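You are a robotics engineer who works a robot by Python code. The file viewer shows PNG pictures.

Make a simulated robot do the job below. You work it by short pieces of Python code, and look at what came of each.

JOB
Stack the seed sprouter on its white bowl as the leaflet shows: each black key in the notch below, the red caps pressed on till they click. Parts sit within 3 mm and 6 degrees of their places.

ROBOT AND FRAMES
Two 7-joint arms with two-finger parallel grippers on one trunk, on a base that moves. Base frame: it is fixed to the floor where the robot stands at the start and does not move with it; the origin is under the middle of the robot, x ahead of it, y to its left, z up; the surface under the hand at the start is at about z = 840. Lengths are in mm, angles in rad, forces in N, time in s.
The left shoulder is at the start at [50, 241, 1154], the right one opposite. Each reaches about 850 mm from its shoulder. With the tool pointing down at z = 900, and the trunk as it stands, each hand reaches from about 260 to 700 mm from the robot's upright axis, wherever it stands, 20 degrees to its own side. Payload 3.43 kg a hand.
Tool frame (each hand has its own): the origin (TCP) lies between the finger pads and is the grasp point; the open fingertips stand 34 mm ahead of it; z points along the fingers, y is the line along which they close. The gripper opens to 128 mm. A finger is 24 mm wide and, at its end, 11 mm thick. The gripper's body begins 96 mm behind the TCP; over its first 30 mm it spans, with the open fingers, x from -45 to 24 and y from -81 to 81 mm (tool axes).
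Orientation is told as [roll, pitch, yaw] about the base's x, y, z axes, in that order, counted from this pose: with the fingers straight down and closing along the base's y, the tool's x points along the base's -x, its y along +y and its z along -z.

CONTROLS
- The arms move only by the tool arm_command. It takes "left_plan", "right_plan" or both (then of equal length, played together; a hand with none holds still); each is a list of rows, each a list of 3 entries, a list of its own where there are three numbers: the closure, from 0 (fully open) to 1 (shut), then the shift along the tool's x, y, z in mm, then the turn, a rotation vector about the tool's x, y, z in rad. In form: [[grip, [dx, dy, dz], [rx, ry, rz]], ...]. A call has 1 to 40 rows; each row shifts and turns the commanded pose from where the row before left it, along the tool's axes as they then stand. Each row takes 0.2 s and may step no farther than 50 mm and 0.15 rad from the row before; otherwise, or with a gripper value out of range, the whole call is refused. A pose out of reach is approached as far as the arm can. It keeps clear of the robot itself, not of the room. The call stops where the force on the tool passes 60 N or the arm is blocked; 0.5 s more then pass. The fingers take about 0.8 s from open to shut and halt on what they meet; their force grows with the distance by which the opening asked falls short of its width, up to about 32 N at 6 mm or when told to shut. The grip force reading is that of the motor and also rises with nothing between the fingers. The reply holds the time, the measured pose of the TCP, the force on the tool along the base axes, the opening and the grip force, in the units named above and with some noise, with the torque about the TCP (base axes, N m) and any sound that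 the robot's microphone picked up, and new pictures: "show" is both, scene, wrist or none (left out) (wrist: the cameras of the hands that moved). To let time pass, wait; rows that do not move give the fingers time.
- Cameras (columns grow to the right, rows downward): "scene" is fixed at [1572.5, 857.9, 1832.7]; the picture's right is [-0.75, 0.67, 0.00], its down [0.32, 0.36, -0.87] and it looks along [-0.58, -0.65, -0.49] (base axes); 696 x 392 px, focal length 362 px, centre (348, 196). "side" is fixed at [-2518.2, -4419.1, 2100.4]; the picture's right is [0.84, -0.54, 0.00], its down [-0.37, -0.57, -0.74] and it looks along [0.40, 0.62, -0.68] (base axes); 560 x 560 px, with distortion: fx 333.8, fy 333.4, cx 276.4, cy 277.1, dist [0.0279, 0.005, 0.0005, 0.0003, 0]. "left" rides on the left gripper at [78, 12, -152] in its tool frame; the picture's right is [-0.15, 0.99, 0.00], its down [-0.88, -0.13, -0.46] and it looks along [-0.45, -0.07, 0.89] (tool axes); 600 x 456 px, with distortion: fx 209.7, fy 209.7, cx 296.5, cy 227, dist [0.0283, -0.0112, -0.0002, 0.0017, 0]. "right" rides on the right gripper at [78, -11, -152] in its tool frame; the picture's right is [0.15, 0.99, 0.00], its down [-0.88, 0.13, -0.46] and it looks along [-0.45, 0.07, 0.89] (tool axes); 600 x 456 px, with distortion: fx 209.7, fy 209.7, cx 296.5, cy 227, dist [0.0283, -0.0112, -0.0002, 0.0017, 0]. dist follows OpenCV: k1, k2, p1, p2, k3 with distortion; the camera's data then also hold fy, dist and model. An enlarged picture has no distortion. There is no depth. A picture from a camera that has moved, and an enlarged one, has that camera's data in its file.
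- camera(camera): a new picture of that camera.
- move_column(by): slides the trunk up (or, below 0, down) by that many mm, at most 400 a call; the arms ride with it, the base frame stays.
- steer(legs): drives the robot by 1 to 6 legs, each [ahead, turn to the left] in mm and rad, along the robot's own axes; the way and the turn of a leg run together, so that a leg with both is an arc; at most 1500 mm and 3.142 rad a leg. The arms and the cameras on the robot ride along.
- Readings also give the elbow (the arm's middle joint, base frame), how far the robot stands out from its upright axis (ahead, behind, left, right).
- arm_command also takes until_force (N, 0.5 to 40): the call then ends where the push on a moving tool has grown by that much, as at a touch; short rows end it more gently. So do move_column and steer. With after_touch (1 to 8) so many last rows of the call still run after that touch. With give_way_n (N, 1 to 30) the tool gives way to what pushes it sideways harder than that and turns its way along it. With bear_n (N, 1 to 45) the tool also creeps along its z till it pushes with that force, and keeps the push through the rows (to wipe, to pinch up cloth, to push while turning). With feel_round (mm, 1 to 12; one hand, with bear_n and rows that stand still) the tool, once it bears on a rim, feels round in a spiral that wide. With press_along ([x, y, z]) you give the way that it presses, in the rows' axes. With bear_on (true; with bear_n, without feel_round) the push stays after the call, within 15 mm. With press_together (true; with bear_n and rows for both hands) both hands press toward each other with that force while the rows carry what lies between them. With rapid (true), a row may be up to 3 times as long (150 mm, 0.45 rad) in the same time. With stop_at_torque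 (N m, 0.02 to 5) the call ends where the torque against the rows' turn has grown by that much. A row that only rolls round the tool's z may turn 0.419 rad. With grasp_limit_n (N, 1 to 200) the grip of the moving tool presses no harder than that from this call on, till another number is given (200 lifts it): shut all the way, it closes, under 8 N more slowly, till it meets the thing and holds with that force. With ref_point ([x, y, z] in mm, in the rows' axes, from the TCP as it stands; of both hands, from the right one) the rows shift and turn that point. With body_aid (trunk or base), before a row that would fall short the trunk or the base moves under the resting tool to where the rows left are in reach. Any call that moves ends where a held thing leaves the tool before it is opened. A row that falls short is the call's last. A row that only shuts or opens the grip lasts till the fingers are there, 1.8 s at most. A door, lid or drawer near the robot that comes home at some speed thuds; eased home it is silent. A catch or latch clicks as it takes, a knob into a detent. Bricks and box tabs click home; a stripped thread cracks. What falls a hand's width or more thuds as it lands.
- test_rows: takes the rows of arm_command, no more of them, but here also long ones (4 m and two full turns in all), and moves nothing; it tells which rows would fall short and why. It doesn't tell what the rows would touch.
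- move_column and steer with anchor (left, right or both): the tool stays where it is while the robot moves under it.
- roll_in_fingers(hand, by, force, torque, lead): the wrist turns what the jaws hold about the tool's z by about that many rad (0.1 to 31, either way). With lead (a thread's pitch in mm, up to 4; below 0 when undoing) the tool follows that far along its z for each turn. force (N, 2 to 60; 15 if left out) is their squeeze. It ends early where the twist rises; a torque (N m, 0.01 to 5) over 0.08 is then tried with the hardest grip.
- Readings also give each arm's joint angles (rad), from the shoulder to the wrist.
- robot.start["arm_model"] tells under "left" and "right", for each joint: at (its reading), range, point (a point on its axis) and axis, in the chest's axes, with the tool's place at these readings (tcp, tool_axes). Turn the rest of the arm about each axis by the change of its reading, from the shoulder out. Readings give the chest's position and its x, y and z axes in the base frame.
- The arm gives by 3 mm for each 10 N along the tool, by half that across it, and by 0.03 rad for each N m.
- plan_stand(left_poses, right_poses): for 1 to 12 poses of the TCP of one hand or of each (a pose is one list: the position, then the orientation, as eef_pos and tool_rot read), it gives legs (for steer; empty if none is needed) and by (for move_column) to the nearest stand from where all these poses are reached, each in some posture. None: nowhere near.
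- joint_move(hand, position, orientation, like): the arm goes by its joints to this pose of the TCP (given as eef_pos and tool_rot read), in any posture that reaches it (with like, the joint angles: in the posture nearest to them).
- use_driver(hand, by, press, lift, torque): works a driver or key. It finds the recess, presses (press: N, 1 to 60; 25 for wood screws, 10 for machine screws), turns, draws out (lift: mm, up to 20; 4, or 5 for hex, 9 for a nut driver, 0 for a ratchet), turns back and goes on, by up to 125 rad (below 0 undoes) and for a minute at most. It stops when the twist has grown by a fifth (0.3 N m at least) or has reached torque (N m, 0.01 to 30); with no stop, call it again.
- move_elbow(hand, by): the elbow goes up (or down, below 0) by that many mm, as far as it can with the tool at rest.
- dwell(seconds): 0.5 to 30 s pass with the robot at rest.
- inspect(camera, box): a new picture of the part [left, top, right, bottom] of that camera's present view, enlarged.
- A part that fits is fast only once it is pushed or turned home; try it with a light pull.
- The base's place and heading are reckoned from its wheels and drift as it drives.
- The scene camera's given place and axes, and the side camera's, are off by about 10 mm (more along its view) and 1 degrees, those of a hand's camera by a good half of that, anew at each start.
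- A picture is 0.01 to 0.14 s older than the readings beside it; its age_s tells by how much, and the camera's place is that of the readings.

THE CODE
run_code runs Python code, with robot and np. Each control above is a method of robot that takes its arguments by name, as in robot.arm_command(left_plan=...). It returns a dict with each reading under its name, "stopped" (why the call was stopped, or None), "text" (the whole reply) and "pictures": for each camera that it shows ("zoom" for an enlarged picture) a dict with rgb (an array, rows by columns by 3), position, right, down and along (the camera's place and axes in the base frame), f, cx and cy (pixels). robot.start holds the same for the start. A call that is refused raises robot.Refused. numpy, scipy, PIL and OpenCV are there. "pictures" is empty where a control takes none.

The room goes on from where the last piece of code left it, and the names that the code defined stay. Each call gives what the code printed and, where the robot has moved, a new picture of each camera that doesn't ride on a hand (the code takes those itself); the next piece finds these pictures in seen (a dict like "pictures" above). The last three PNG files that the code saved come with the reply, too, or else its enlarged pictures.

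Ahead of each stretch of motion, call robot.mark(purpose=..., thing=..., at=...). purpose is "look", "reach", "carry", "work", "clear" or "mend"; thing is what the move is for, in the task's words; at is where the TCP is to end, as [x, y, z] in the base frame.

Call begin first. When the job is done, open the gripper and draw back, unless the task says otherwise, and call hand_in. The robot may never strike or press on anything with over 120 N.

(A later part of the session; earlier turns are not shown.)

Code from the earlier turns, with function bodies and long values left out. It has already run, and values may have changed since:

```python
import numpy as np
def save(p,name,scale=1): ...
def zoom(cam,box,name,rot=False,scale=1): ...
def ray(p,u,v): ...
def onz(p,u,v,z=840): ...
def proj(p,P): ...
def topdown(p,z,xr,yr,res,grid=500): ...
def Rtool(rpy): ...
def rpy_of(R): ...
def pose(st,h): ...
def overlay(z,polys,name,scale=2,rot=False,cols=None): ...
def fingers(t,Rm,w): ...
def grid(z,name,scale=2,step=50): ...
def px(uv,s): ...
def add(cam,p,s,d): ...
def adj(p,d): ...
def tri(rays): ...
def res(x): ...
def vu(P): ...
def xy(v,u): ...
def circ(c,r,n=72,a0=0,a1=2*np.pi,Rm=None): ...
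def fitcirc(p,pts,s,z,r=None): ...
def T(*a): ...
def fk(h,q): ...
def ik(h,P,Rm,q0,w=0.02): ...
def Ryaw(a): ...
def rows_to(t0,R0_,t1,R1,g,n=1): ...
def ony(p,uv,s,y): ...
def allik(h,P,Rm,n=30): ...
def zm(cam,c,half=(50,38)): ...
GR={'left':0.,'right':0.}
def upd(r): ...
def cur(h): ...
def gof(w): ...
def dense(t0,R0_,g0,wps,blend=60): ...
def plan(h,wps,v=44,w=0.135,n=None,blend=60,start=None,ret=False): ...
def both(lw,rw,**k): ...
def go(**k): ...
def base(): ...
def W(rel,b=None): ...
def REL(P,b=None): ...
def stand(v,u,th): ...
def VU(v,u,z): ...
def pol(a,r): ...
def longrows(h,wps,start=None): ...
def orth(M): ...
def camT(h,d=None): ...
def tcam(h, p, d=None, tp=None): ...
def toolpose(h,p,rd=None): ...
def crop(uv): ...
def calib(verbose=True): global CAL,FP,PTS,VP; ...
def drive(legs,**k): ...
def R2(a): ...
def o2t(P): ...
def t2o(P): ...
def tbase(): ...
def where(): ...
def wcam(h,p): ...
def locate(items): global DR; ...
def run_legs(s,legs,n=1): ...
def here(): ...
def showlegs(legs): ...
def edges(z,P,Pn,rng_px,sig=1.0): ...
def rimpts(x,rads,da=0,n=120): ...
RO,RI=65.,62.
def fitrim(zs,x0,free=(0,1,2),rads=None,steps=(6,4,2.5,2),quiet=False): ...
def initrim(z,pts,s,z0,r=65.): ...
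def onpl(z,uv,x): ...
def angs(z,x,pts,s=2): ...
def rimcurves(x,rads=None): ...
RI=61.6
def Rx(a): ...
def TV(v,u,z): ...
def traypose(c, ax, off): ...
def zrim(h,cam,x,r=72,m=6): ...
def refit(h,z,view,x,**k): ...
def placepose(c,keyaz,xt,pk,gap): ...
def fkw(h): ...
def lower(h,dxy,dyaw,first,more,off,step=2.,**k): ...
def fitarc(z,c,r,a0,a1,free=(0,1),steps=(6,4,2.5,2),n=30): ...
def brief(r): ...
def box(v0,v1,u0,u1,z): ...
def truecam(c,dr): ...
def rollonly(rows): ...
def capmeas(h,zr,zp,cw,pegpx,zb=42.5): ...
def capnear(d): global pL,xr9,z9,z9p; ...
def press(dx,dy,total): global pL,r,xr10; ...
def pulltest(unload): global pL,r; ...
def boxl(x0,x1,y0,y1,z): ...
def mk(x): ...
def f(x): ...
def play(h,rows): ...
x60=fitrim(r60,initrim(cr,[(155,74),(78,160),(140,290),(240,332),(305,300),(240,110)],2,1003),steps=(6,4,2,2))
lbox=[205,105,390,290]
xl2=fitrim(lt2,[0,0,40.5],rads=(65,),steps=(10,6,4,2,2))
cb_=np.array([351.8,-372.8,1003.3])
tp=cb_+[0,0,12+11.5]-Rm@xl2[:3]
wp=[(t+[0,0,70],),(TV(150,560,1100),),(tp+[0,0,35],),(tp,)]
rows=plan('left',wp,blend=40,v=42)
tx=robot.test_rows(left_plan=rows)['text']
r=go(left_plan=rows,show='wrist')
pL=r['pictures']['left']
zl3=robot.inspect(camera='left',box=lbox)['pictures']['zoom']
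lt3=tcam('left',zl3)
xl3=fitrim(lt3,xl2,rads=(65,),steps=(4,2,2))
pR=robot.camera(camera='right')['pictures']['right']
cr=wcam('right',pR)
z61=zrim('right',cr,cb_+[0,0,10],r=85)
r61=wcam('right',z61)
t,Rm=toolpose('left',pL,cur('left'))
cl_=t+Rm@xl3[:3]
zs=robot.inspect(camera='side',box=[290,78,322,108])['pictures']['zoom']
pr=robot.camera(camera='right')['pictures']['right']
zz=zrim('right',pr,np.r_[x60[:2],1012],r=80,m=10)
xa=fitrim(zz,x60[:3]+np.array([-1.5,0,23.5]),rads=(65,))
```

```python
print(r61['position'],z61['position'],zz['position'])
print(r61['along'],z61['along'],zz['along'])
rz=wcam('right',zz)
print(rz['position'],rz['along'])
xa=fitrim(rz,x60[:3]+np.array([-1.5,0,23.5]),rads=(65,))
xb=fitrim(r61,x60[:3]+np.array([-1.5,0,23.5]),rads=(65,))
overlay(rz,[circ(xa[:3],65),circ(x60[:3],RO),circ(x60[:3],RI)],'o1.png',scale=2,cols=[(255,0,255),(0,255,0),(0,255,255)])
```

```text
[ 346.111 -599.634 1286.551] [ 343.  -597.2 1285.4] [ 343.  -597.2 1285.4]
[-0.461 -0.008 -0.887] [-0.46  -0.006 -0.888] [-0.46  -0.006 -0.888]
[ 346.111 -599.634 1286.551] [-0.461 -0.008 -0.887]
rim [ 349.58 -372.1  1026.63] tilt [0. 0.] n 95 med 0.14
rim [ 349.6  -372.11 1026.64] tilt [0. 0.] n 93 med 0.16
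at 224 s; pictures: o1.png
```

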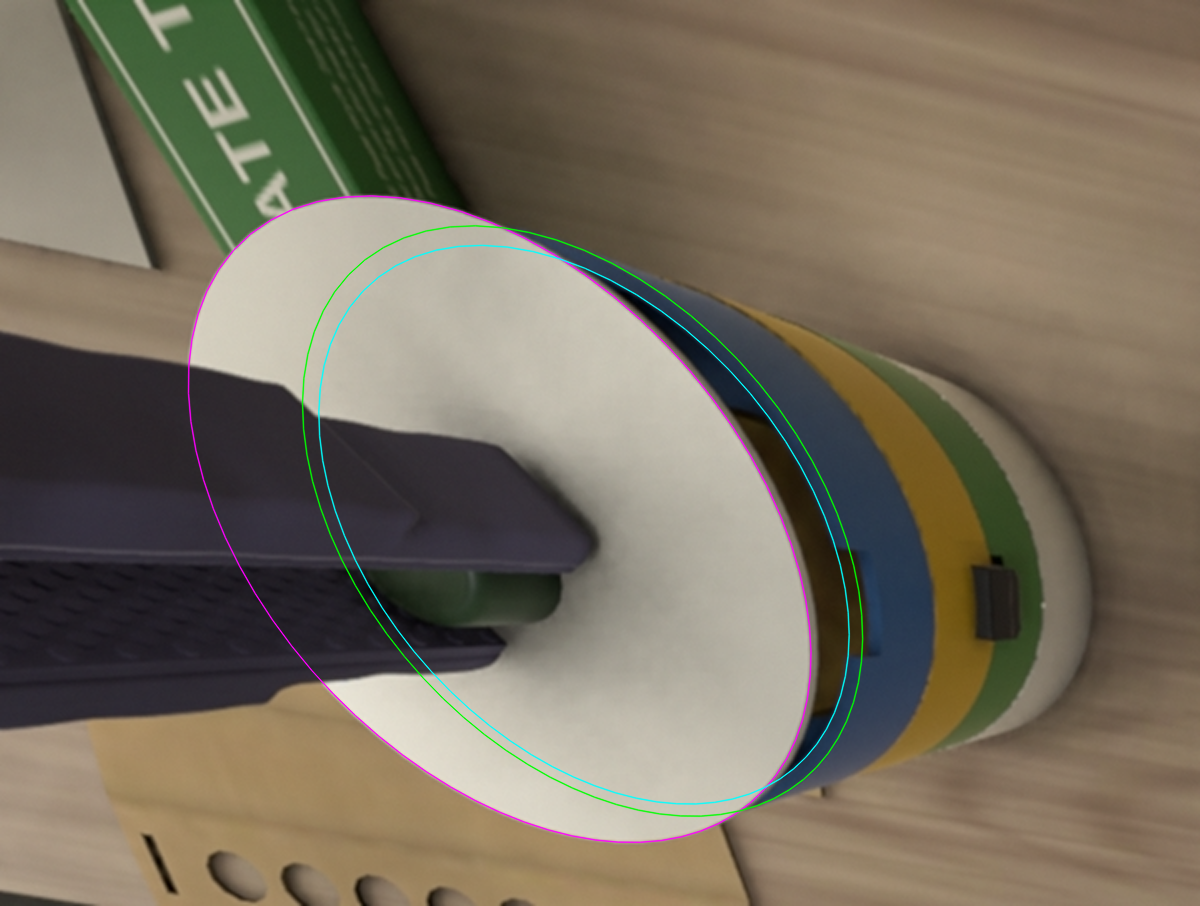

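```python
robot.mark(purpose='carry',thing='lid',at=[350.4,-372.3,1046])
r=lower('left',[1.8,0.6],0,10,16,xl3,until_force=5)
pr=robot.camera(camera='right')['pictures']['right']
zz=zrim('right',wcam('right',pr),np.r_[x60[:2],1000],r=80,m=12); rz=wcam('right',zz)
t=cur('left')[0]; print(t)
xa=fitrim(rz,np.array([351.3,-371.4,1026.6+t[2]-1067.7]),rads=(65,))
xa2=fitrim(rz,xa,free=(0,1,2,3,4),rads=(65,))
save(zz,'o1.png',2)
s=robot.inspect(camera='side',box=[290,78,322,108])['pictures']['zoom']; save(s,'o2.png',1)
```

```text
t 226.4 stopped: stopped in row 10 (left hand): the force on the tool changed by as much as was asked; the commanded pose now lies on the row's line, as far along as the tool got
left [352.4, -372.1, 1047.1] [0.007, 0.004, 0.62] F [-0.1, 0.2, -0.1] T [-0.03, -0.05, 0.02] w 24.3 32.4 q [2.021, -0.052, -1.805, 1.157, -1.052, 1.538, -1.204] elb [261.0, -83.6, 1282.0]
right [265.1, -599.1, 1134.8] [0.002, -0.005, 3.007] F [-0.2, 0.7, 0.7] T [0.0, 0.02, -0.03] w 25.8 0.2 q [2.379, 0.934, -1.953, 1.696, -1.075, 1.801, 0.693] elb [11.4, -736.4, 1293.3]
base [-101.3, -232.5, -0.168] chest [-98.4, -232.4, 1156.6] out [532.0, 280.0, 294.0, 549.0]
  * left joints allow a turn about the tool's z of [1.745, -3.491]
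  * stopped in row 10 (left hand) the force on the tool changed by as much as was asked; the commanded pose now lies on the row's line, as far along as the tool got
[ 352.4 -372.1 1047.1]
rim [ 351.73 -371.45 1006.08] tilt [0. 0.] n 90 med 0.13
rim [ 351.78 -371.27 1005.87] tilt [0.003 0.002] n 90 med 0.09
at 226 s; pictures: scene, side, o1.png, o2.png
```

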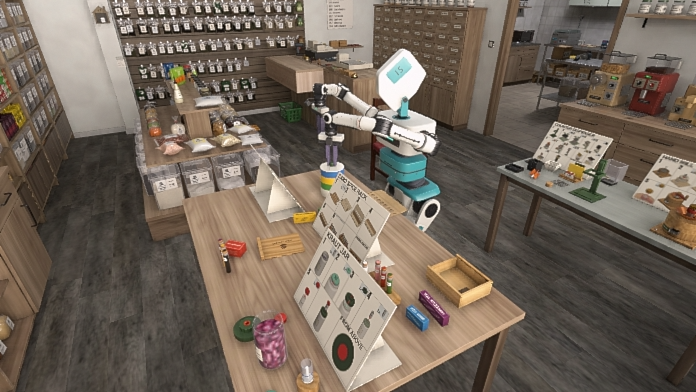

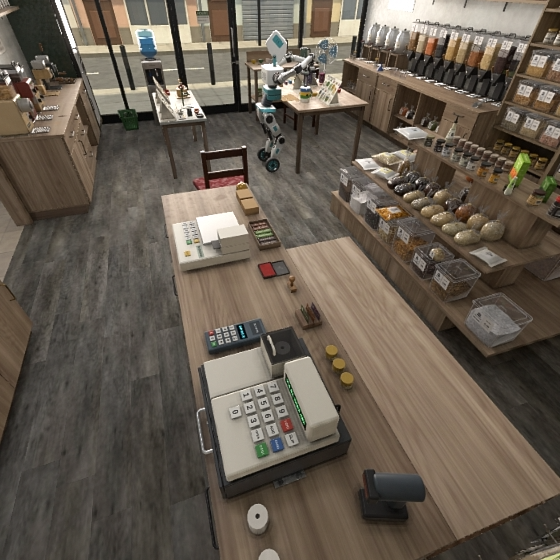

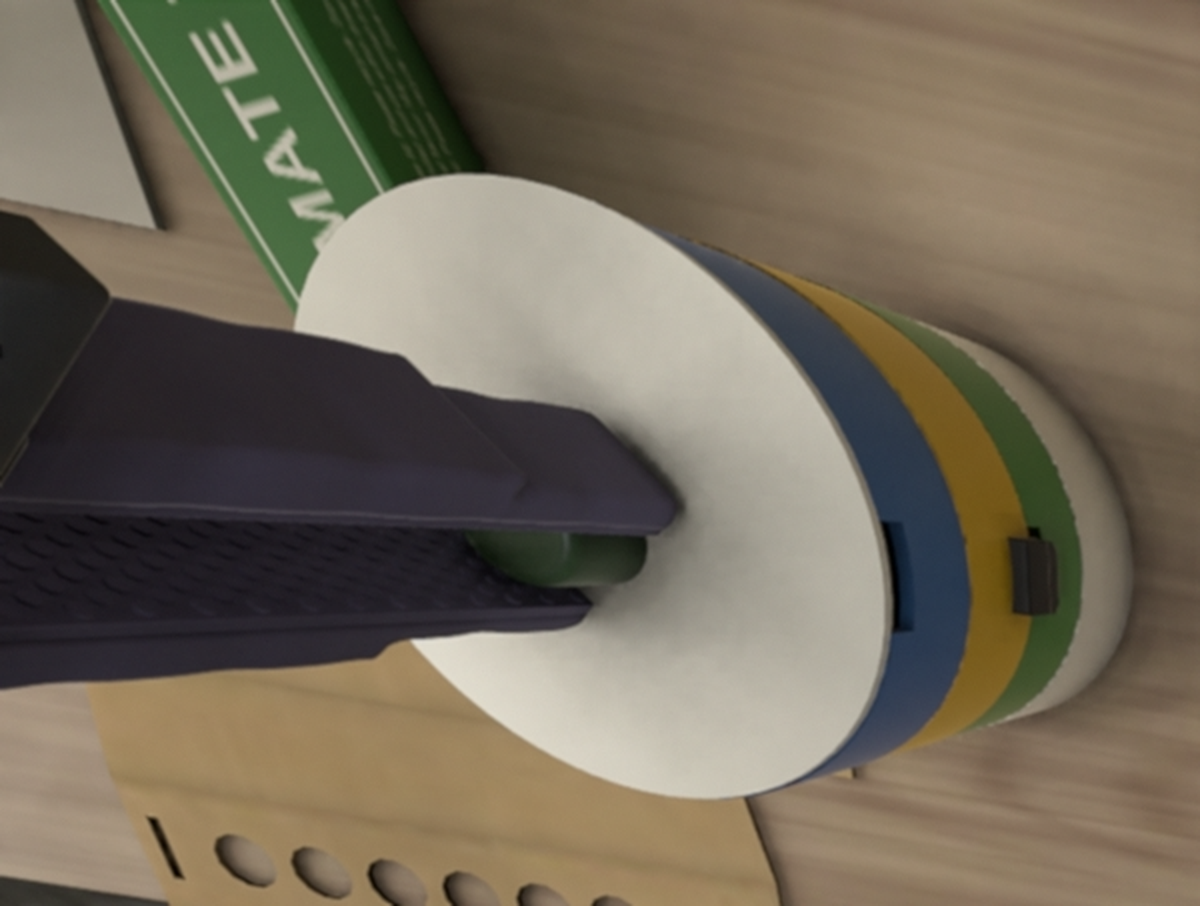

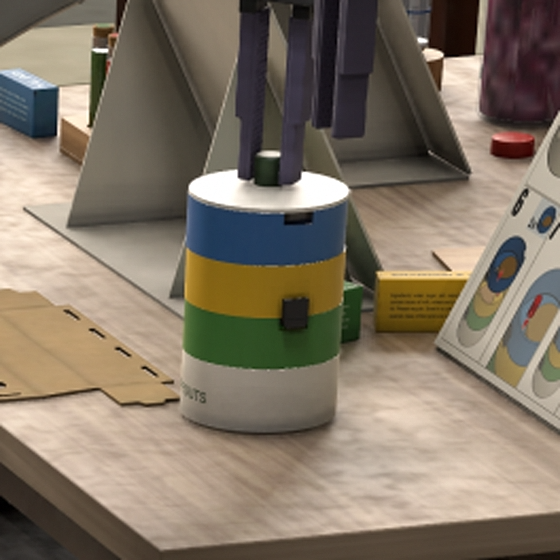

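```python
s=robot.inspect(camera='side',box=[298,85,312,96])['pictures']['zoom']; save(s,'o1.png',2)
rc=wcam('right',pr); uv=proj(rc,np.array([[351.3,-370.8-65,1001.6]]))[0]; print(uv)
z=robot.inspect(camera='right',box=[int(uv[0]-25),int(uv[1]-20),int(uv[0]+25),int(uv[1]+20)])['pictures']['zoom']; save(z,'o2.png',2)
import os,glob
print(sorted(glob.glob('*.png'),key=os.path.getmtime))
save(pr,'o3.png',2)
```

```text
[155.932 109.934]
['l.png', 'r.png', 'z.png', 'left.png', 'right.png', 'a.png', 'b.png', 'c.png', 'o1.png', 'o2.png']
at 226 s; pictures: o1.png, o2.png, o3.png
```

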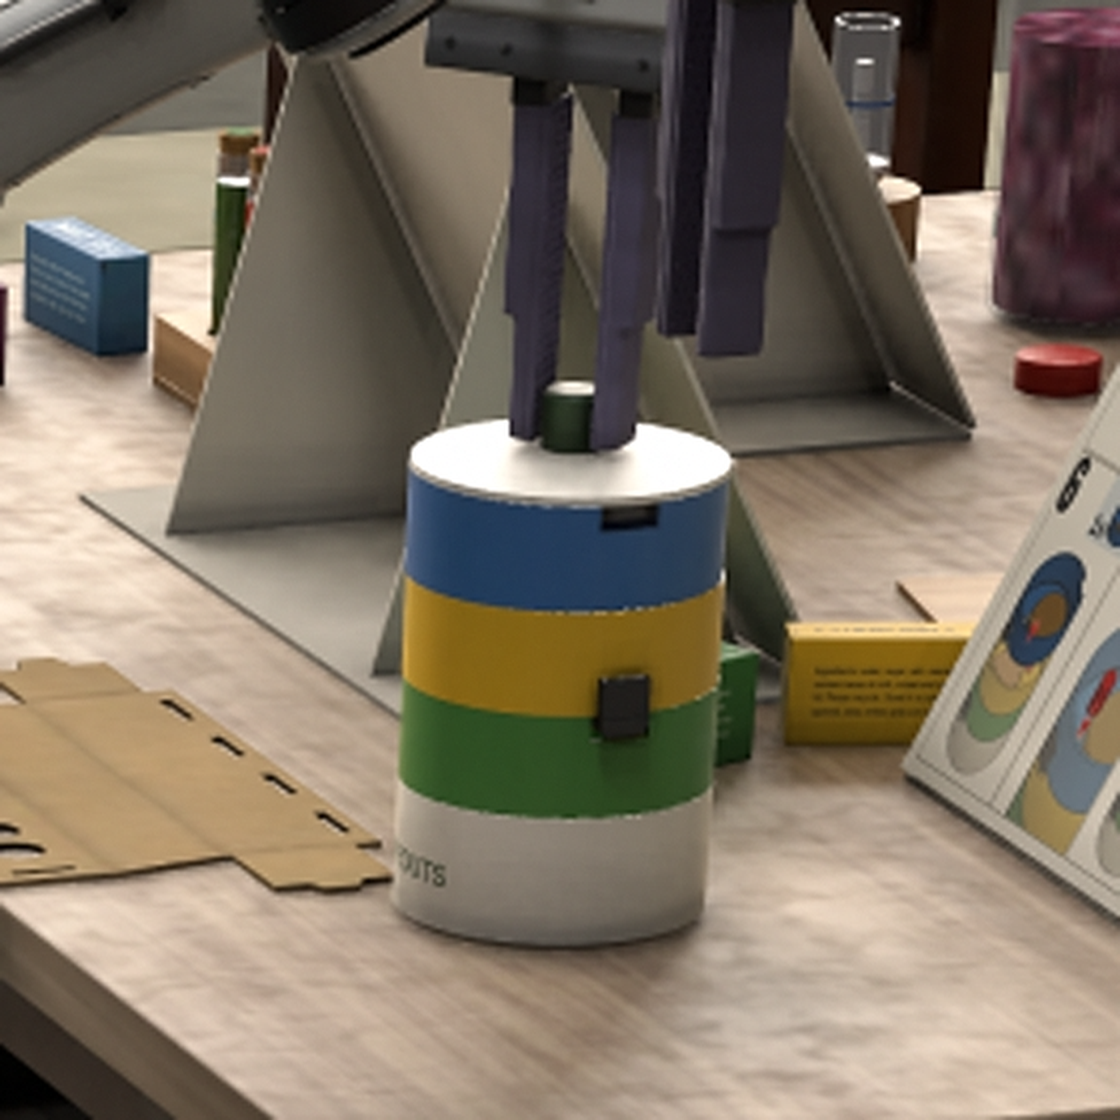

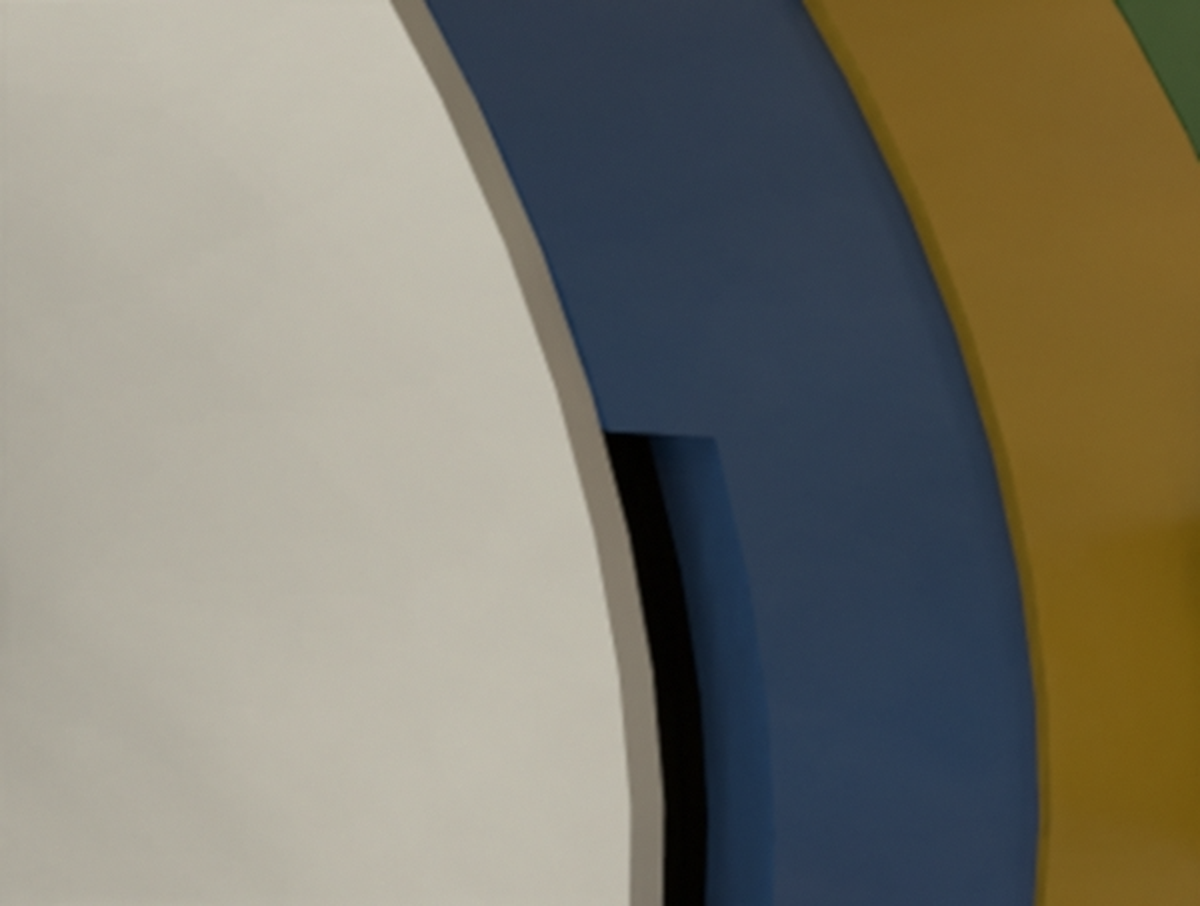

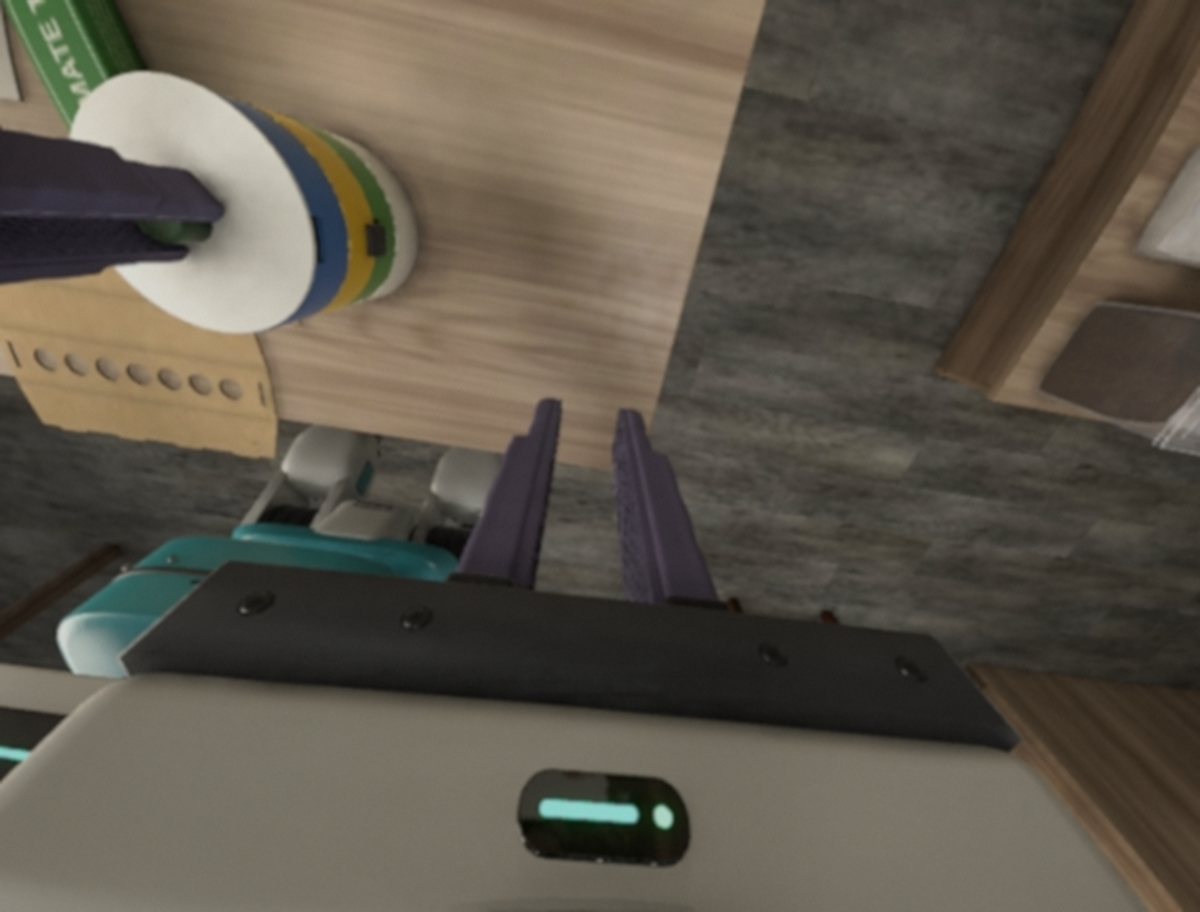

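```python
s=robot.inspect(camera='side',box=[314,76,344,106])['pictures']['zoom']; save(s,'o1.png',2)
pl=robot.camera(camera='left')['pictures']['left']; save(pl,'o2.png',2)
```

```text
at 226 s; pictures: o1.png, o2.png
```

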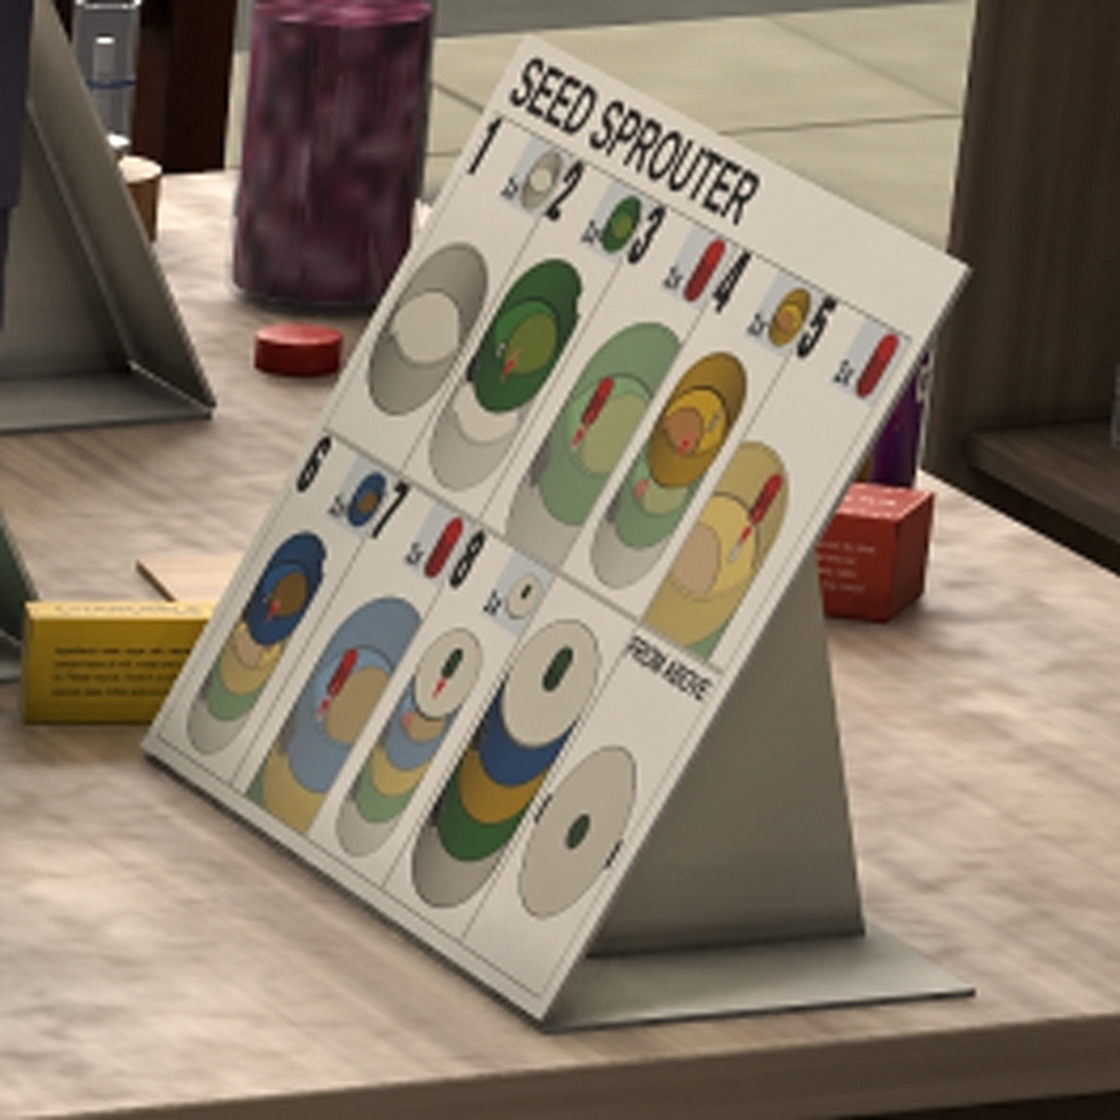

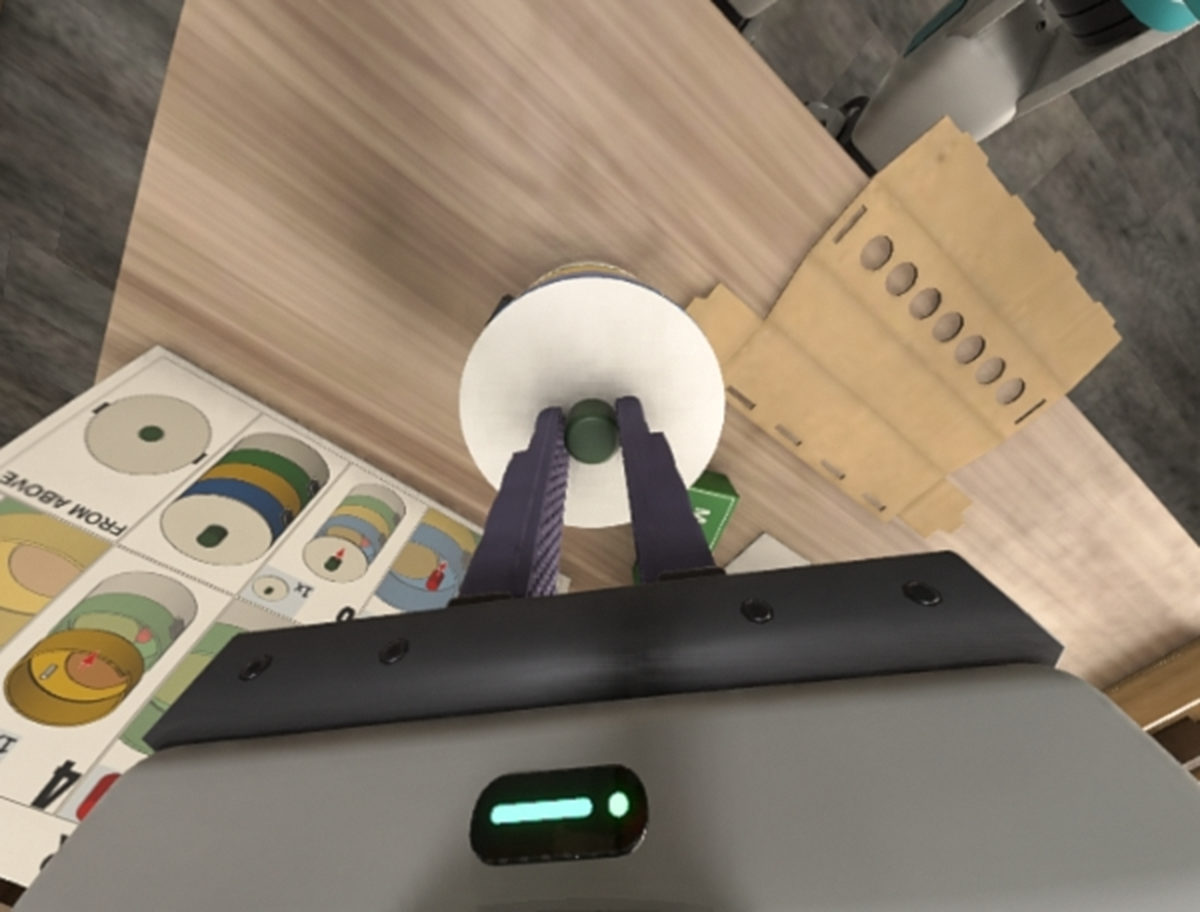

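```python
t=cur('left')[0]
robot.mark(purpose='work',thing='lid',at=[float(t[0]),float(t[1]),float(t[2]-1)])
r=go(left_plan=[[1.0,[0,0,2],[0,0,0]]]*2+[[1.0,[0,0,0],[0,0,0]]],until_force=14)
zz=zrim('right',wcam('right',pr),np.r_[x60[:2],1000],r=80,m=12); rz=wcam('right',zz)
xa3=fitrim(rz,xa[:3],rads=(65,)); xa4=fitrim(rz,xa3,free=(0,1,2,3,4),rads=(65,))
z=robot.inspect(camera='right',box=[int(uv[0]-25),int(uv[1]-20),int(uv[0]+25),int(uv[1]+20)])['pictures']['zoom']; save(z,'o2.png',2)
```

```text
t 227.1 stopped: None
left [352.4, -372.0, 1047.1] [0.004, 0.004, 0.622] F [0.3, 0.7, 8.4] T [0.03, 0.08, -0.04] w 24.3 32.3 q [2.019, -0.054, -1.805, 1.155, -1.052, 1.538, -1.204] elb [261.0, -83.6, 1282.0]
right [264.8, -598.9, 1135.1] [0.002, -0.003, 3.007] F [-0.6, -0.3, -0.2] T [0.01, 0.0, 0.04] w 25.8 0.1 q [2.379, 0.934, -1.953, 1.698, -1.075, 1.801, 0.693] elb [11.4, -736.4, 1293.3]
base [-101.2, -232.5, -0.168] chest [-98.8, -232.3, 1156.8] out [532.0, 280.0, 294.0, 549.0]
  * left joints allow a turn about the tool's z of [1.745, -3.491]
rim [ 351.8  -371.37 1005.94] tilt [0. 0.] n 92 med 0.13
rim [ 351.84 -371.2  1005.72] tilt [0.003 0.001] n 92 med 0.09
at 227 s; pictures: scene, side, o2.png
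```

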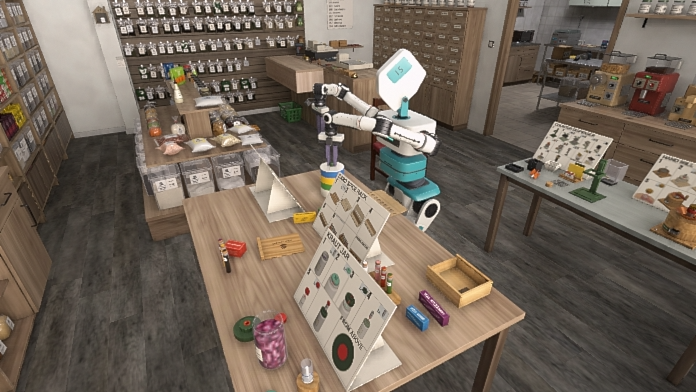

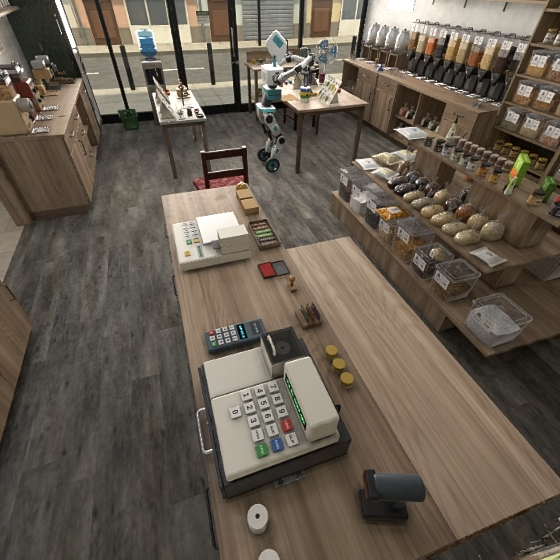

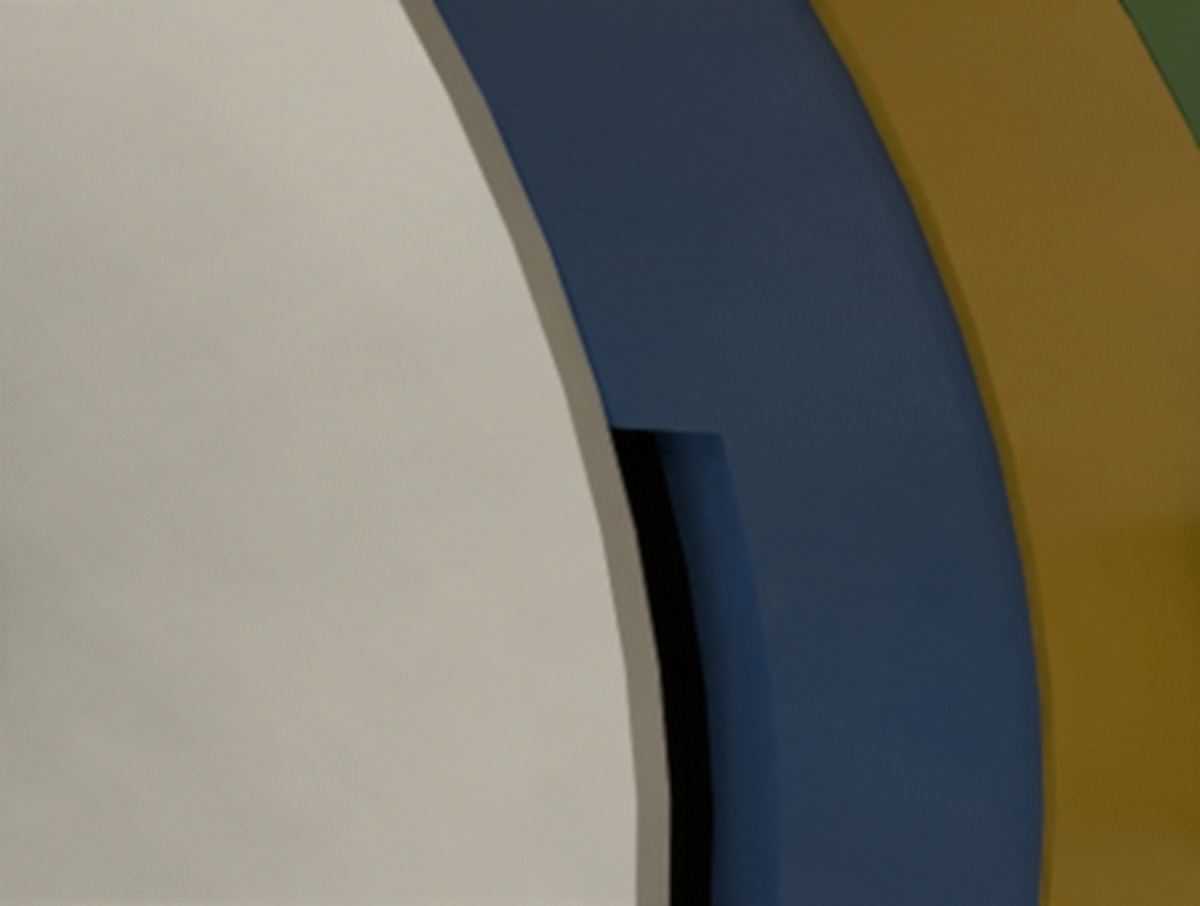

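```python
t,Rm=cur('left'); tr,Rr=cur('right')
print(REL(t),REL(TV(302,589,1105)),REL(TV(302,850,1105)))
eL=W([340,190,1160]); eR=W([350,-300,1160])
g0=gof(50); GRs=dict(GR); GR['left']=g0
wl=[(t+[0,0,85],None,gof(100)),(eL,None,0.0)]
rowsL=plan('left',wl,blend=45)
rowsR=plan('right',[(eR,None,0.0)],n=len(rowsL))
GR.update(GRs)
pre_L=[[1.0,[0,0,-3],[0,0,0]],[g0,[0,0,0],[0,0,0]]]
pre_R=[[GR['right'],[0,0,0],[0,0,0]]]*2
PL=pre_L+rowsL; PR=pre_R+rowsR
print(len(PL),[ (round(a[0],2),np.round(a[1],0).tolist()) for a in PL])
print(robot.test_rows(left_plan=PL,right_plan=PR)['text'])
```

```text
[ 470.54   -61.689 1047.1  ] [ 562.106  198.732 1105.   ] [ 563.54   459.729 1105.   ]
13 [(1.0, [0, 0, -3]), (0.61, [0, 0, 0]), (0.54, [0.0, 0.0, -15.0]), (0.4, [0.0, 0.0, -31.0]), (0.21, [-5.0, 15.0, -34.0]), (0.18, [-11.0, 35.0, -10.0]), (0.15, [-12.0, 37.0, -4.0]), (0.12, [-12.0, 37.0, -4.0]), (0.09, [-12.0, 37.0, -4.0]), (0.06, [-12.0, 37.0, -4.0]), (0.03, [-12.0, 37.0, -4.0]), (0.01, [-8.0, 24.0, -2.0]), (0.0, [-4.0, 12.0, -1.0])]
every row is in reach
at 227 s; pictures: scene, side
```

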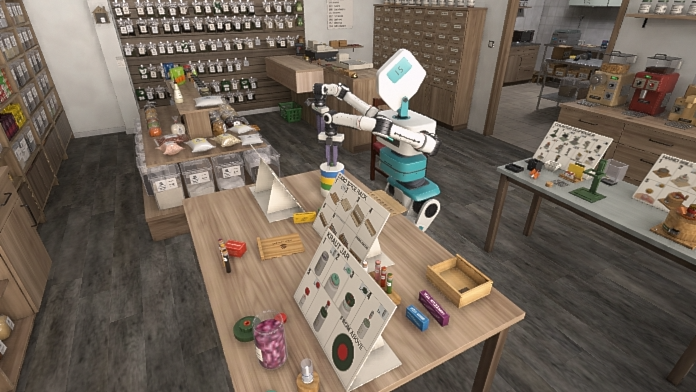

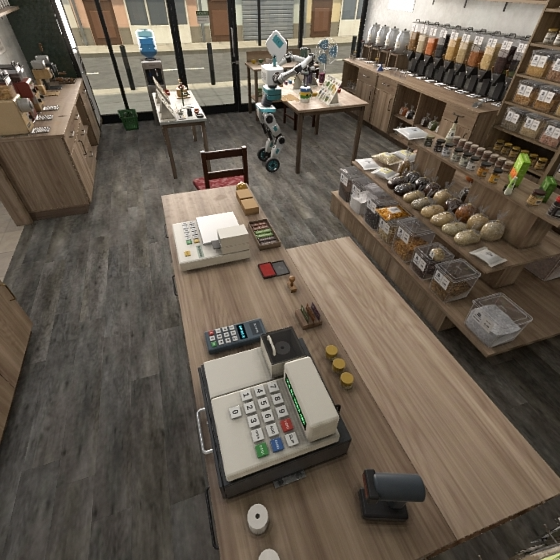

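```python
robot.mark(purpose='clear',thing='lid',at=[float(a) for a in eL])
r=go(left_plan=pre_L)
r=go(left_plan=rowsL,right_plan=rowsR)
pr2=robot.camera(camera='right')['pictures']['right']; pl2=robot.camera(camera='left')['pictures']['left']
zr=zrim('right',wcam('right',pr2),np.r_[351.6,-371.5,950],r=105,m=14); save(zr,'o1.png',2)
zl=zrim('left',wcam('left',pl2),np.r_[351.6,-371.5,950],r=105,m=14); save(zl,'o2.png',2)
s=robot.inspect(camera='side',box=[298,85,312,96])['pictures']['zoom']; save(s,'o3.png',2)
for h,z in(('right',zr),('left',zl)):
    try:
        c=wcam(h,z); x=fitrim(c,np.array([351.8,-371.5,1006.5]),rads=(65,),steps=(10,6,4,2.5,2)); fitrim(c,x,free=(0,1,2,3,4),rads=(65,))
    except Exception as e: print(h,e)
```

```text
t 228.0 stopped: None
left [352.0, -371.0, 1046.8] [0.004, 0.004, 0.622] F [0.3, 0.0, -0.2] T [0.0, 0.02, 0.0] w 50.0 0.0 q [2.018, -0.052, -1.805, 1.161, -1.054, 1.536, -1.203] elb [262.7, -87.0, 1283.4]
right [265.2, -599.1, 1135.0] [0.002, -0.003, 3.007] F [-0.5, -0.2, -0.4] T [-0.01, -0.01, 0.01] w 25.8 0.0 q [2.379, 0.934, -1.953, 1.696, -1.075, 1.801, 0.693] elb [11.4, -736.4, 1293.3]
base [-101.3, -232.5, -0.168] chest [-98.4, -232.4, 1156.6] out [532.0, 280.0, 294.0, 549.0]
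  * left joints allow a turn about the tool's z of [1.745, -3.491]
t 230.7 stopped: None
left [265.1, -101.3, 1161.4] [0.003, -0.001, 0.615] F [0.0, 0.2, -0.3] T [-0.01, -0.01, -0.02] w 128.0 0.0 q [2.354, 0.808, -1.674, 1.936, -0.892, 1.81, -1.176] elb [189.3, 176.5, 1312.9]
right [195.1, -587.0, 1160.0] [0.004, 0.001, 3.01] F [0.2, 0.5, 0.3] T [0.05, 0.0, 0.01] w 128.0 0.0 q [2.505, 1.056, -1.887, 1.897, -0.981, 1.906, 0.833] elb [-29.9, -754.7, 1284.3]
base [-101.2, -232.5, -0.168] chest [-98.4, -232.5, 1154.3] out [449.0, 280.0, 513.0, 570.0]
  * left joints allow a turn about the tool's z of [1.92, -4.538]
  * right joints allow a turn about the tool's z of [2.269, -3.84]
rim [ 351.3  -371.57 1006.02] tilt [0. 0.] n 81 med 0.17
rim [ 351.24 -372.   1006.65] tilt [-0.003  0.002] n 81 med 0.1
rim [ 351.59 -371.56 1007.55] tilt [0. 0.] n 90 med 0.11
rim [ 351.08 -370.83 1007.24] tilt [-0.018 -0.009] n 119 med 0.2
at 231 s; pictures: scene, side, o1.png, o2.png, o3.png
```

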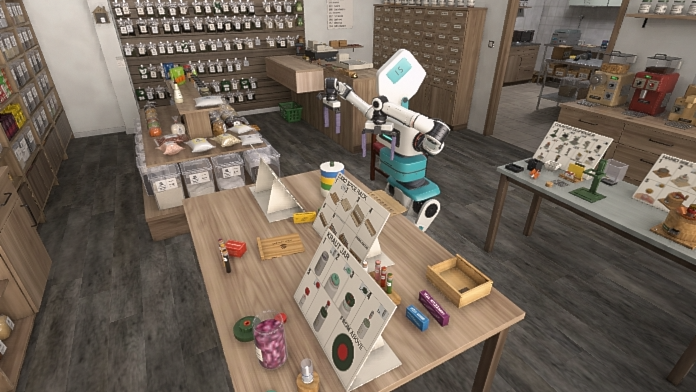

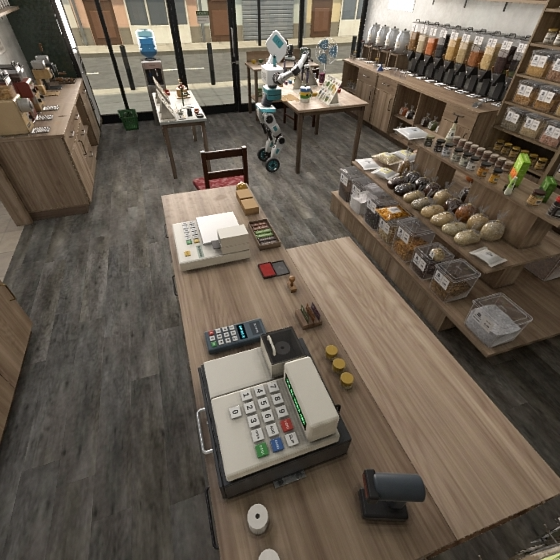

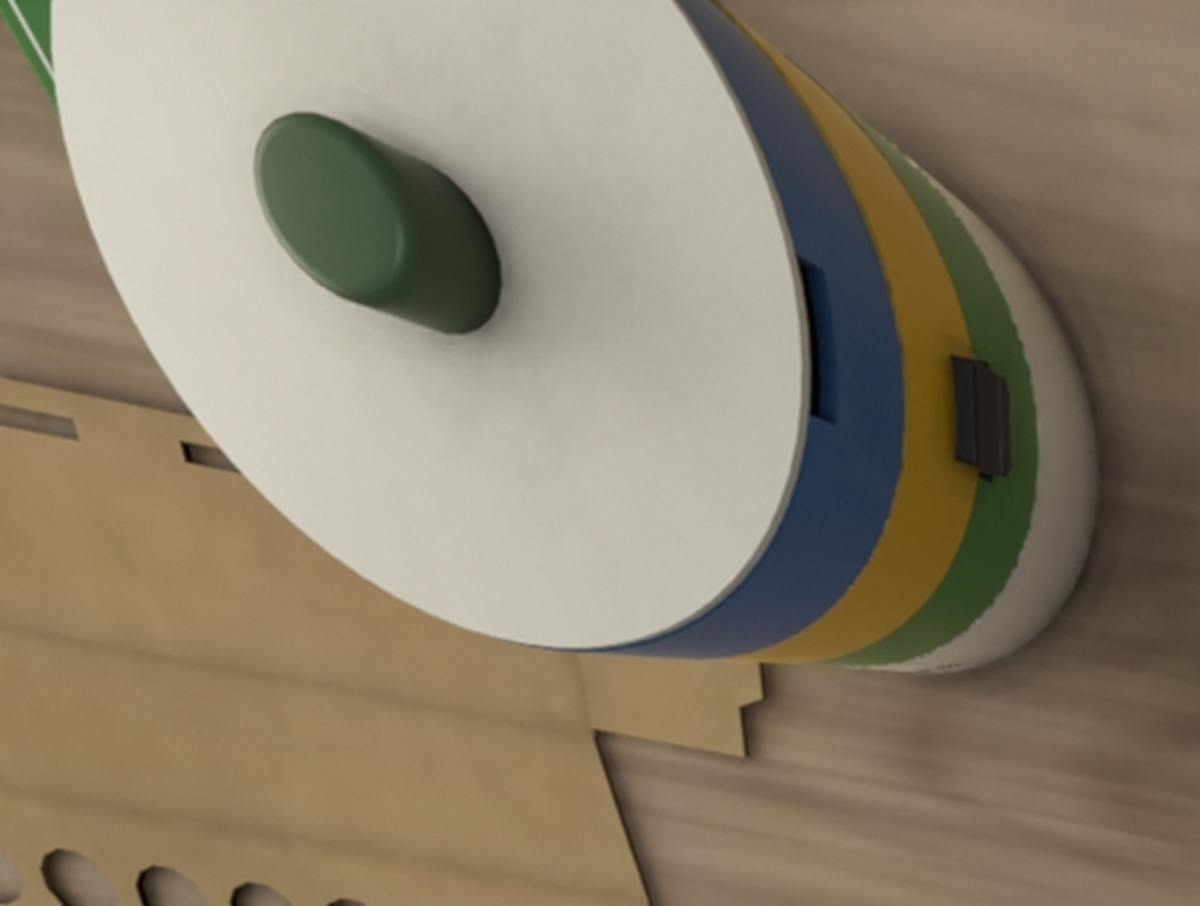

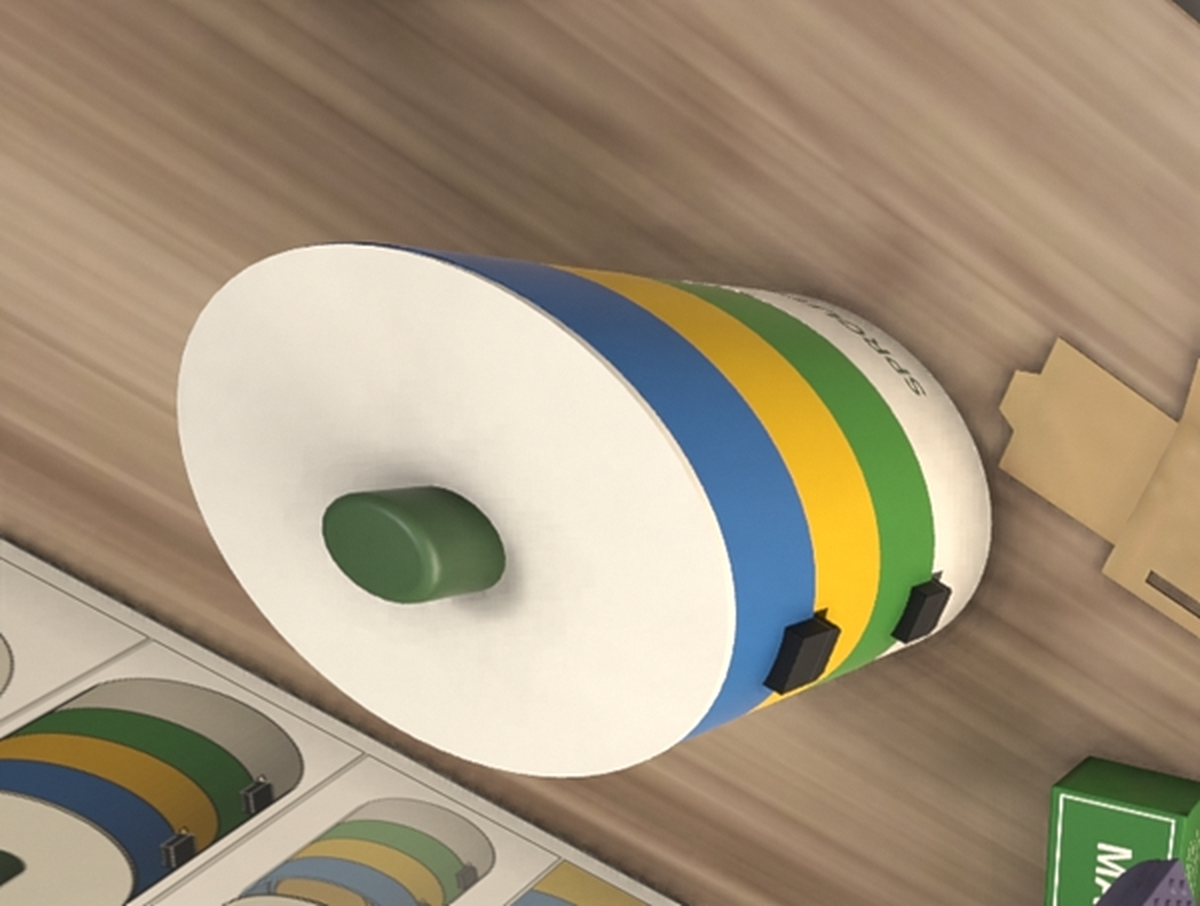

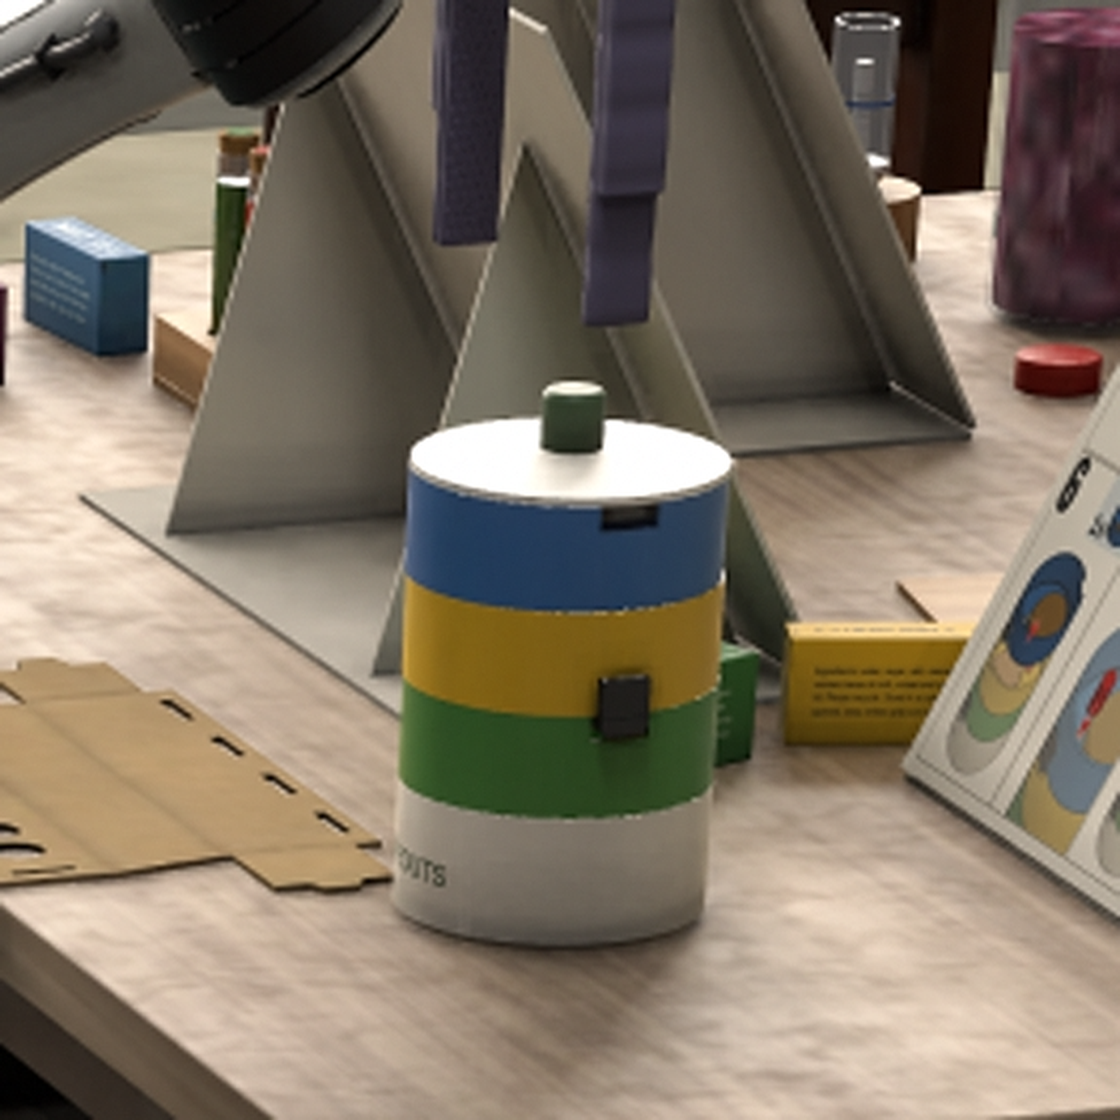

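Request:
hand_in()

```text
Handed in.
```

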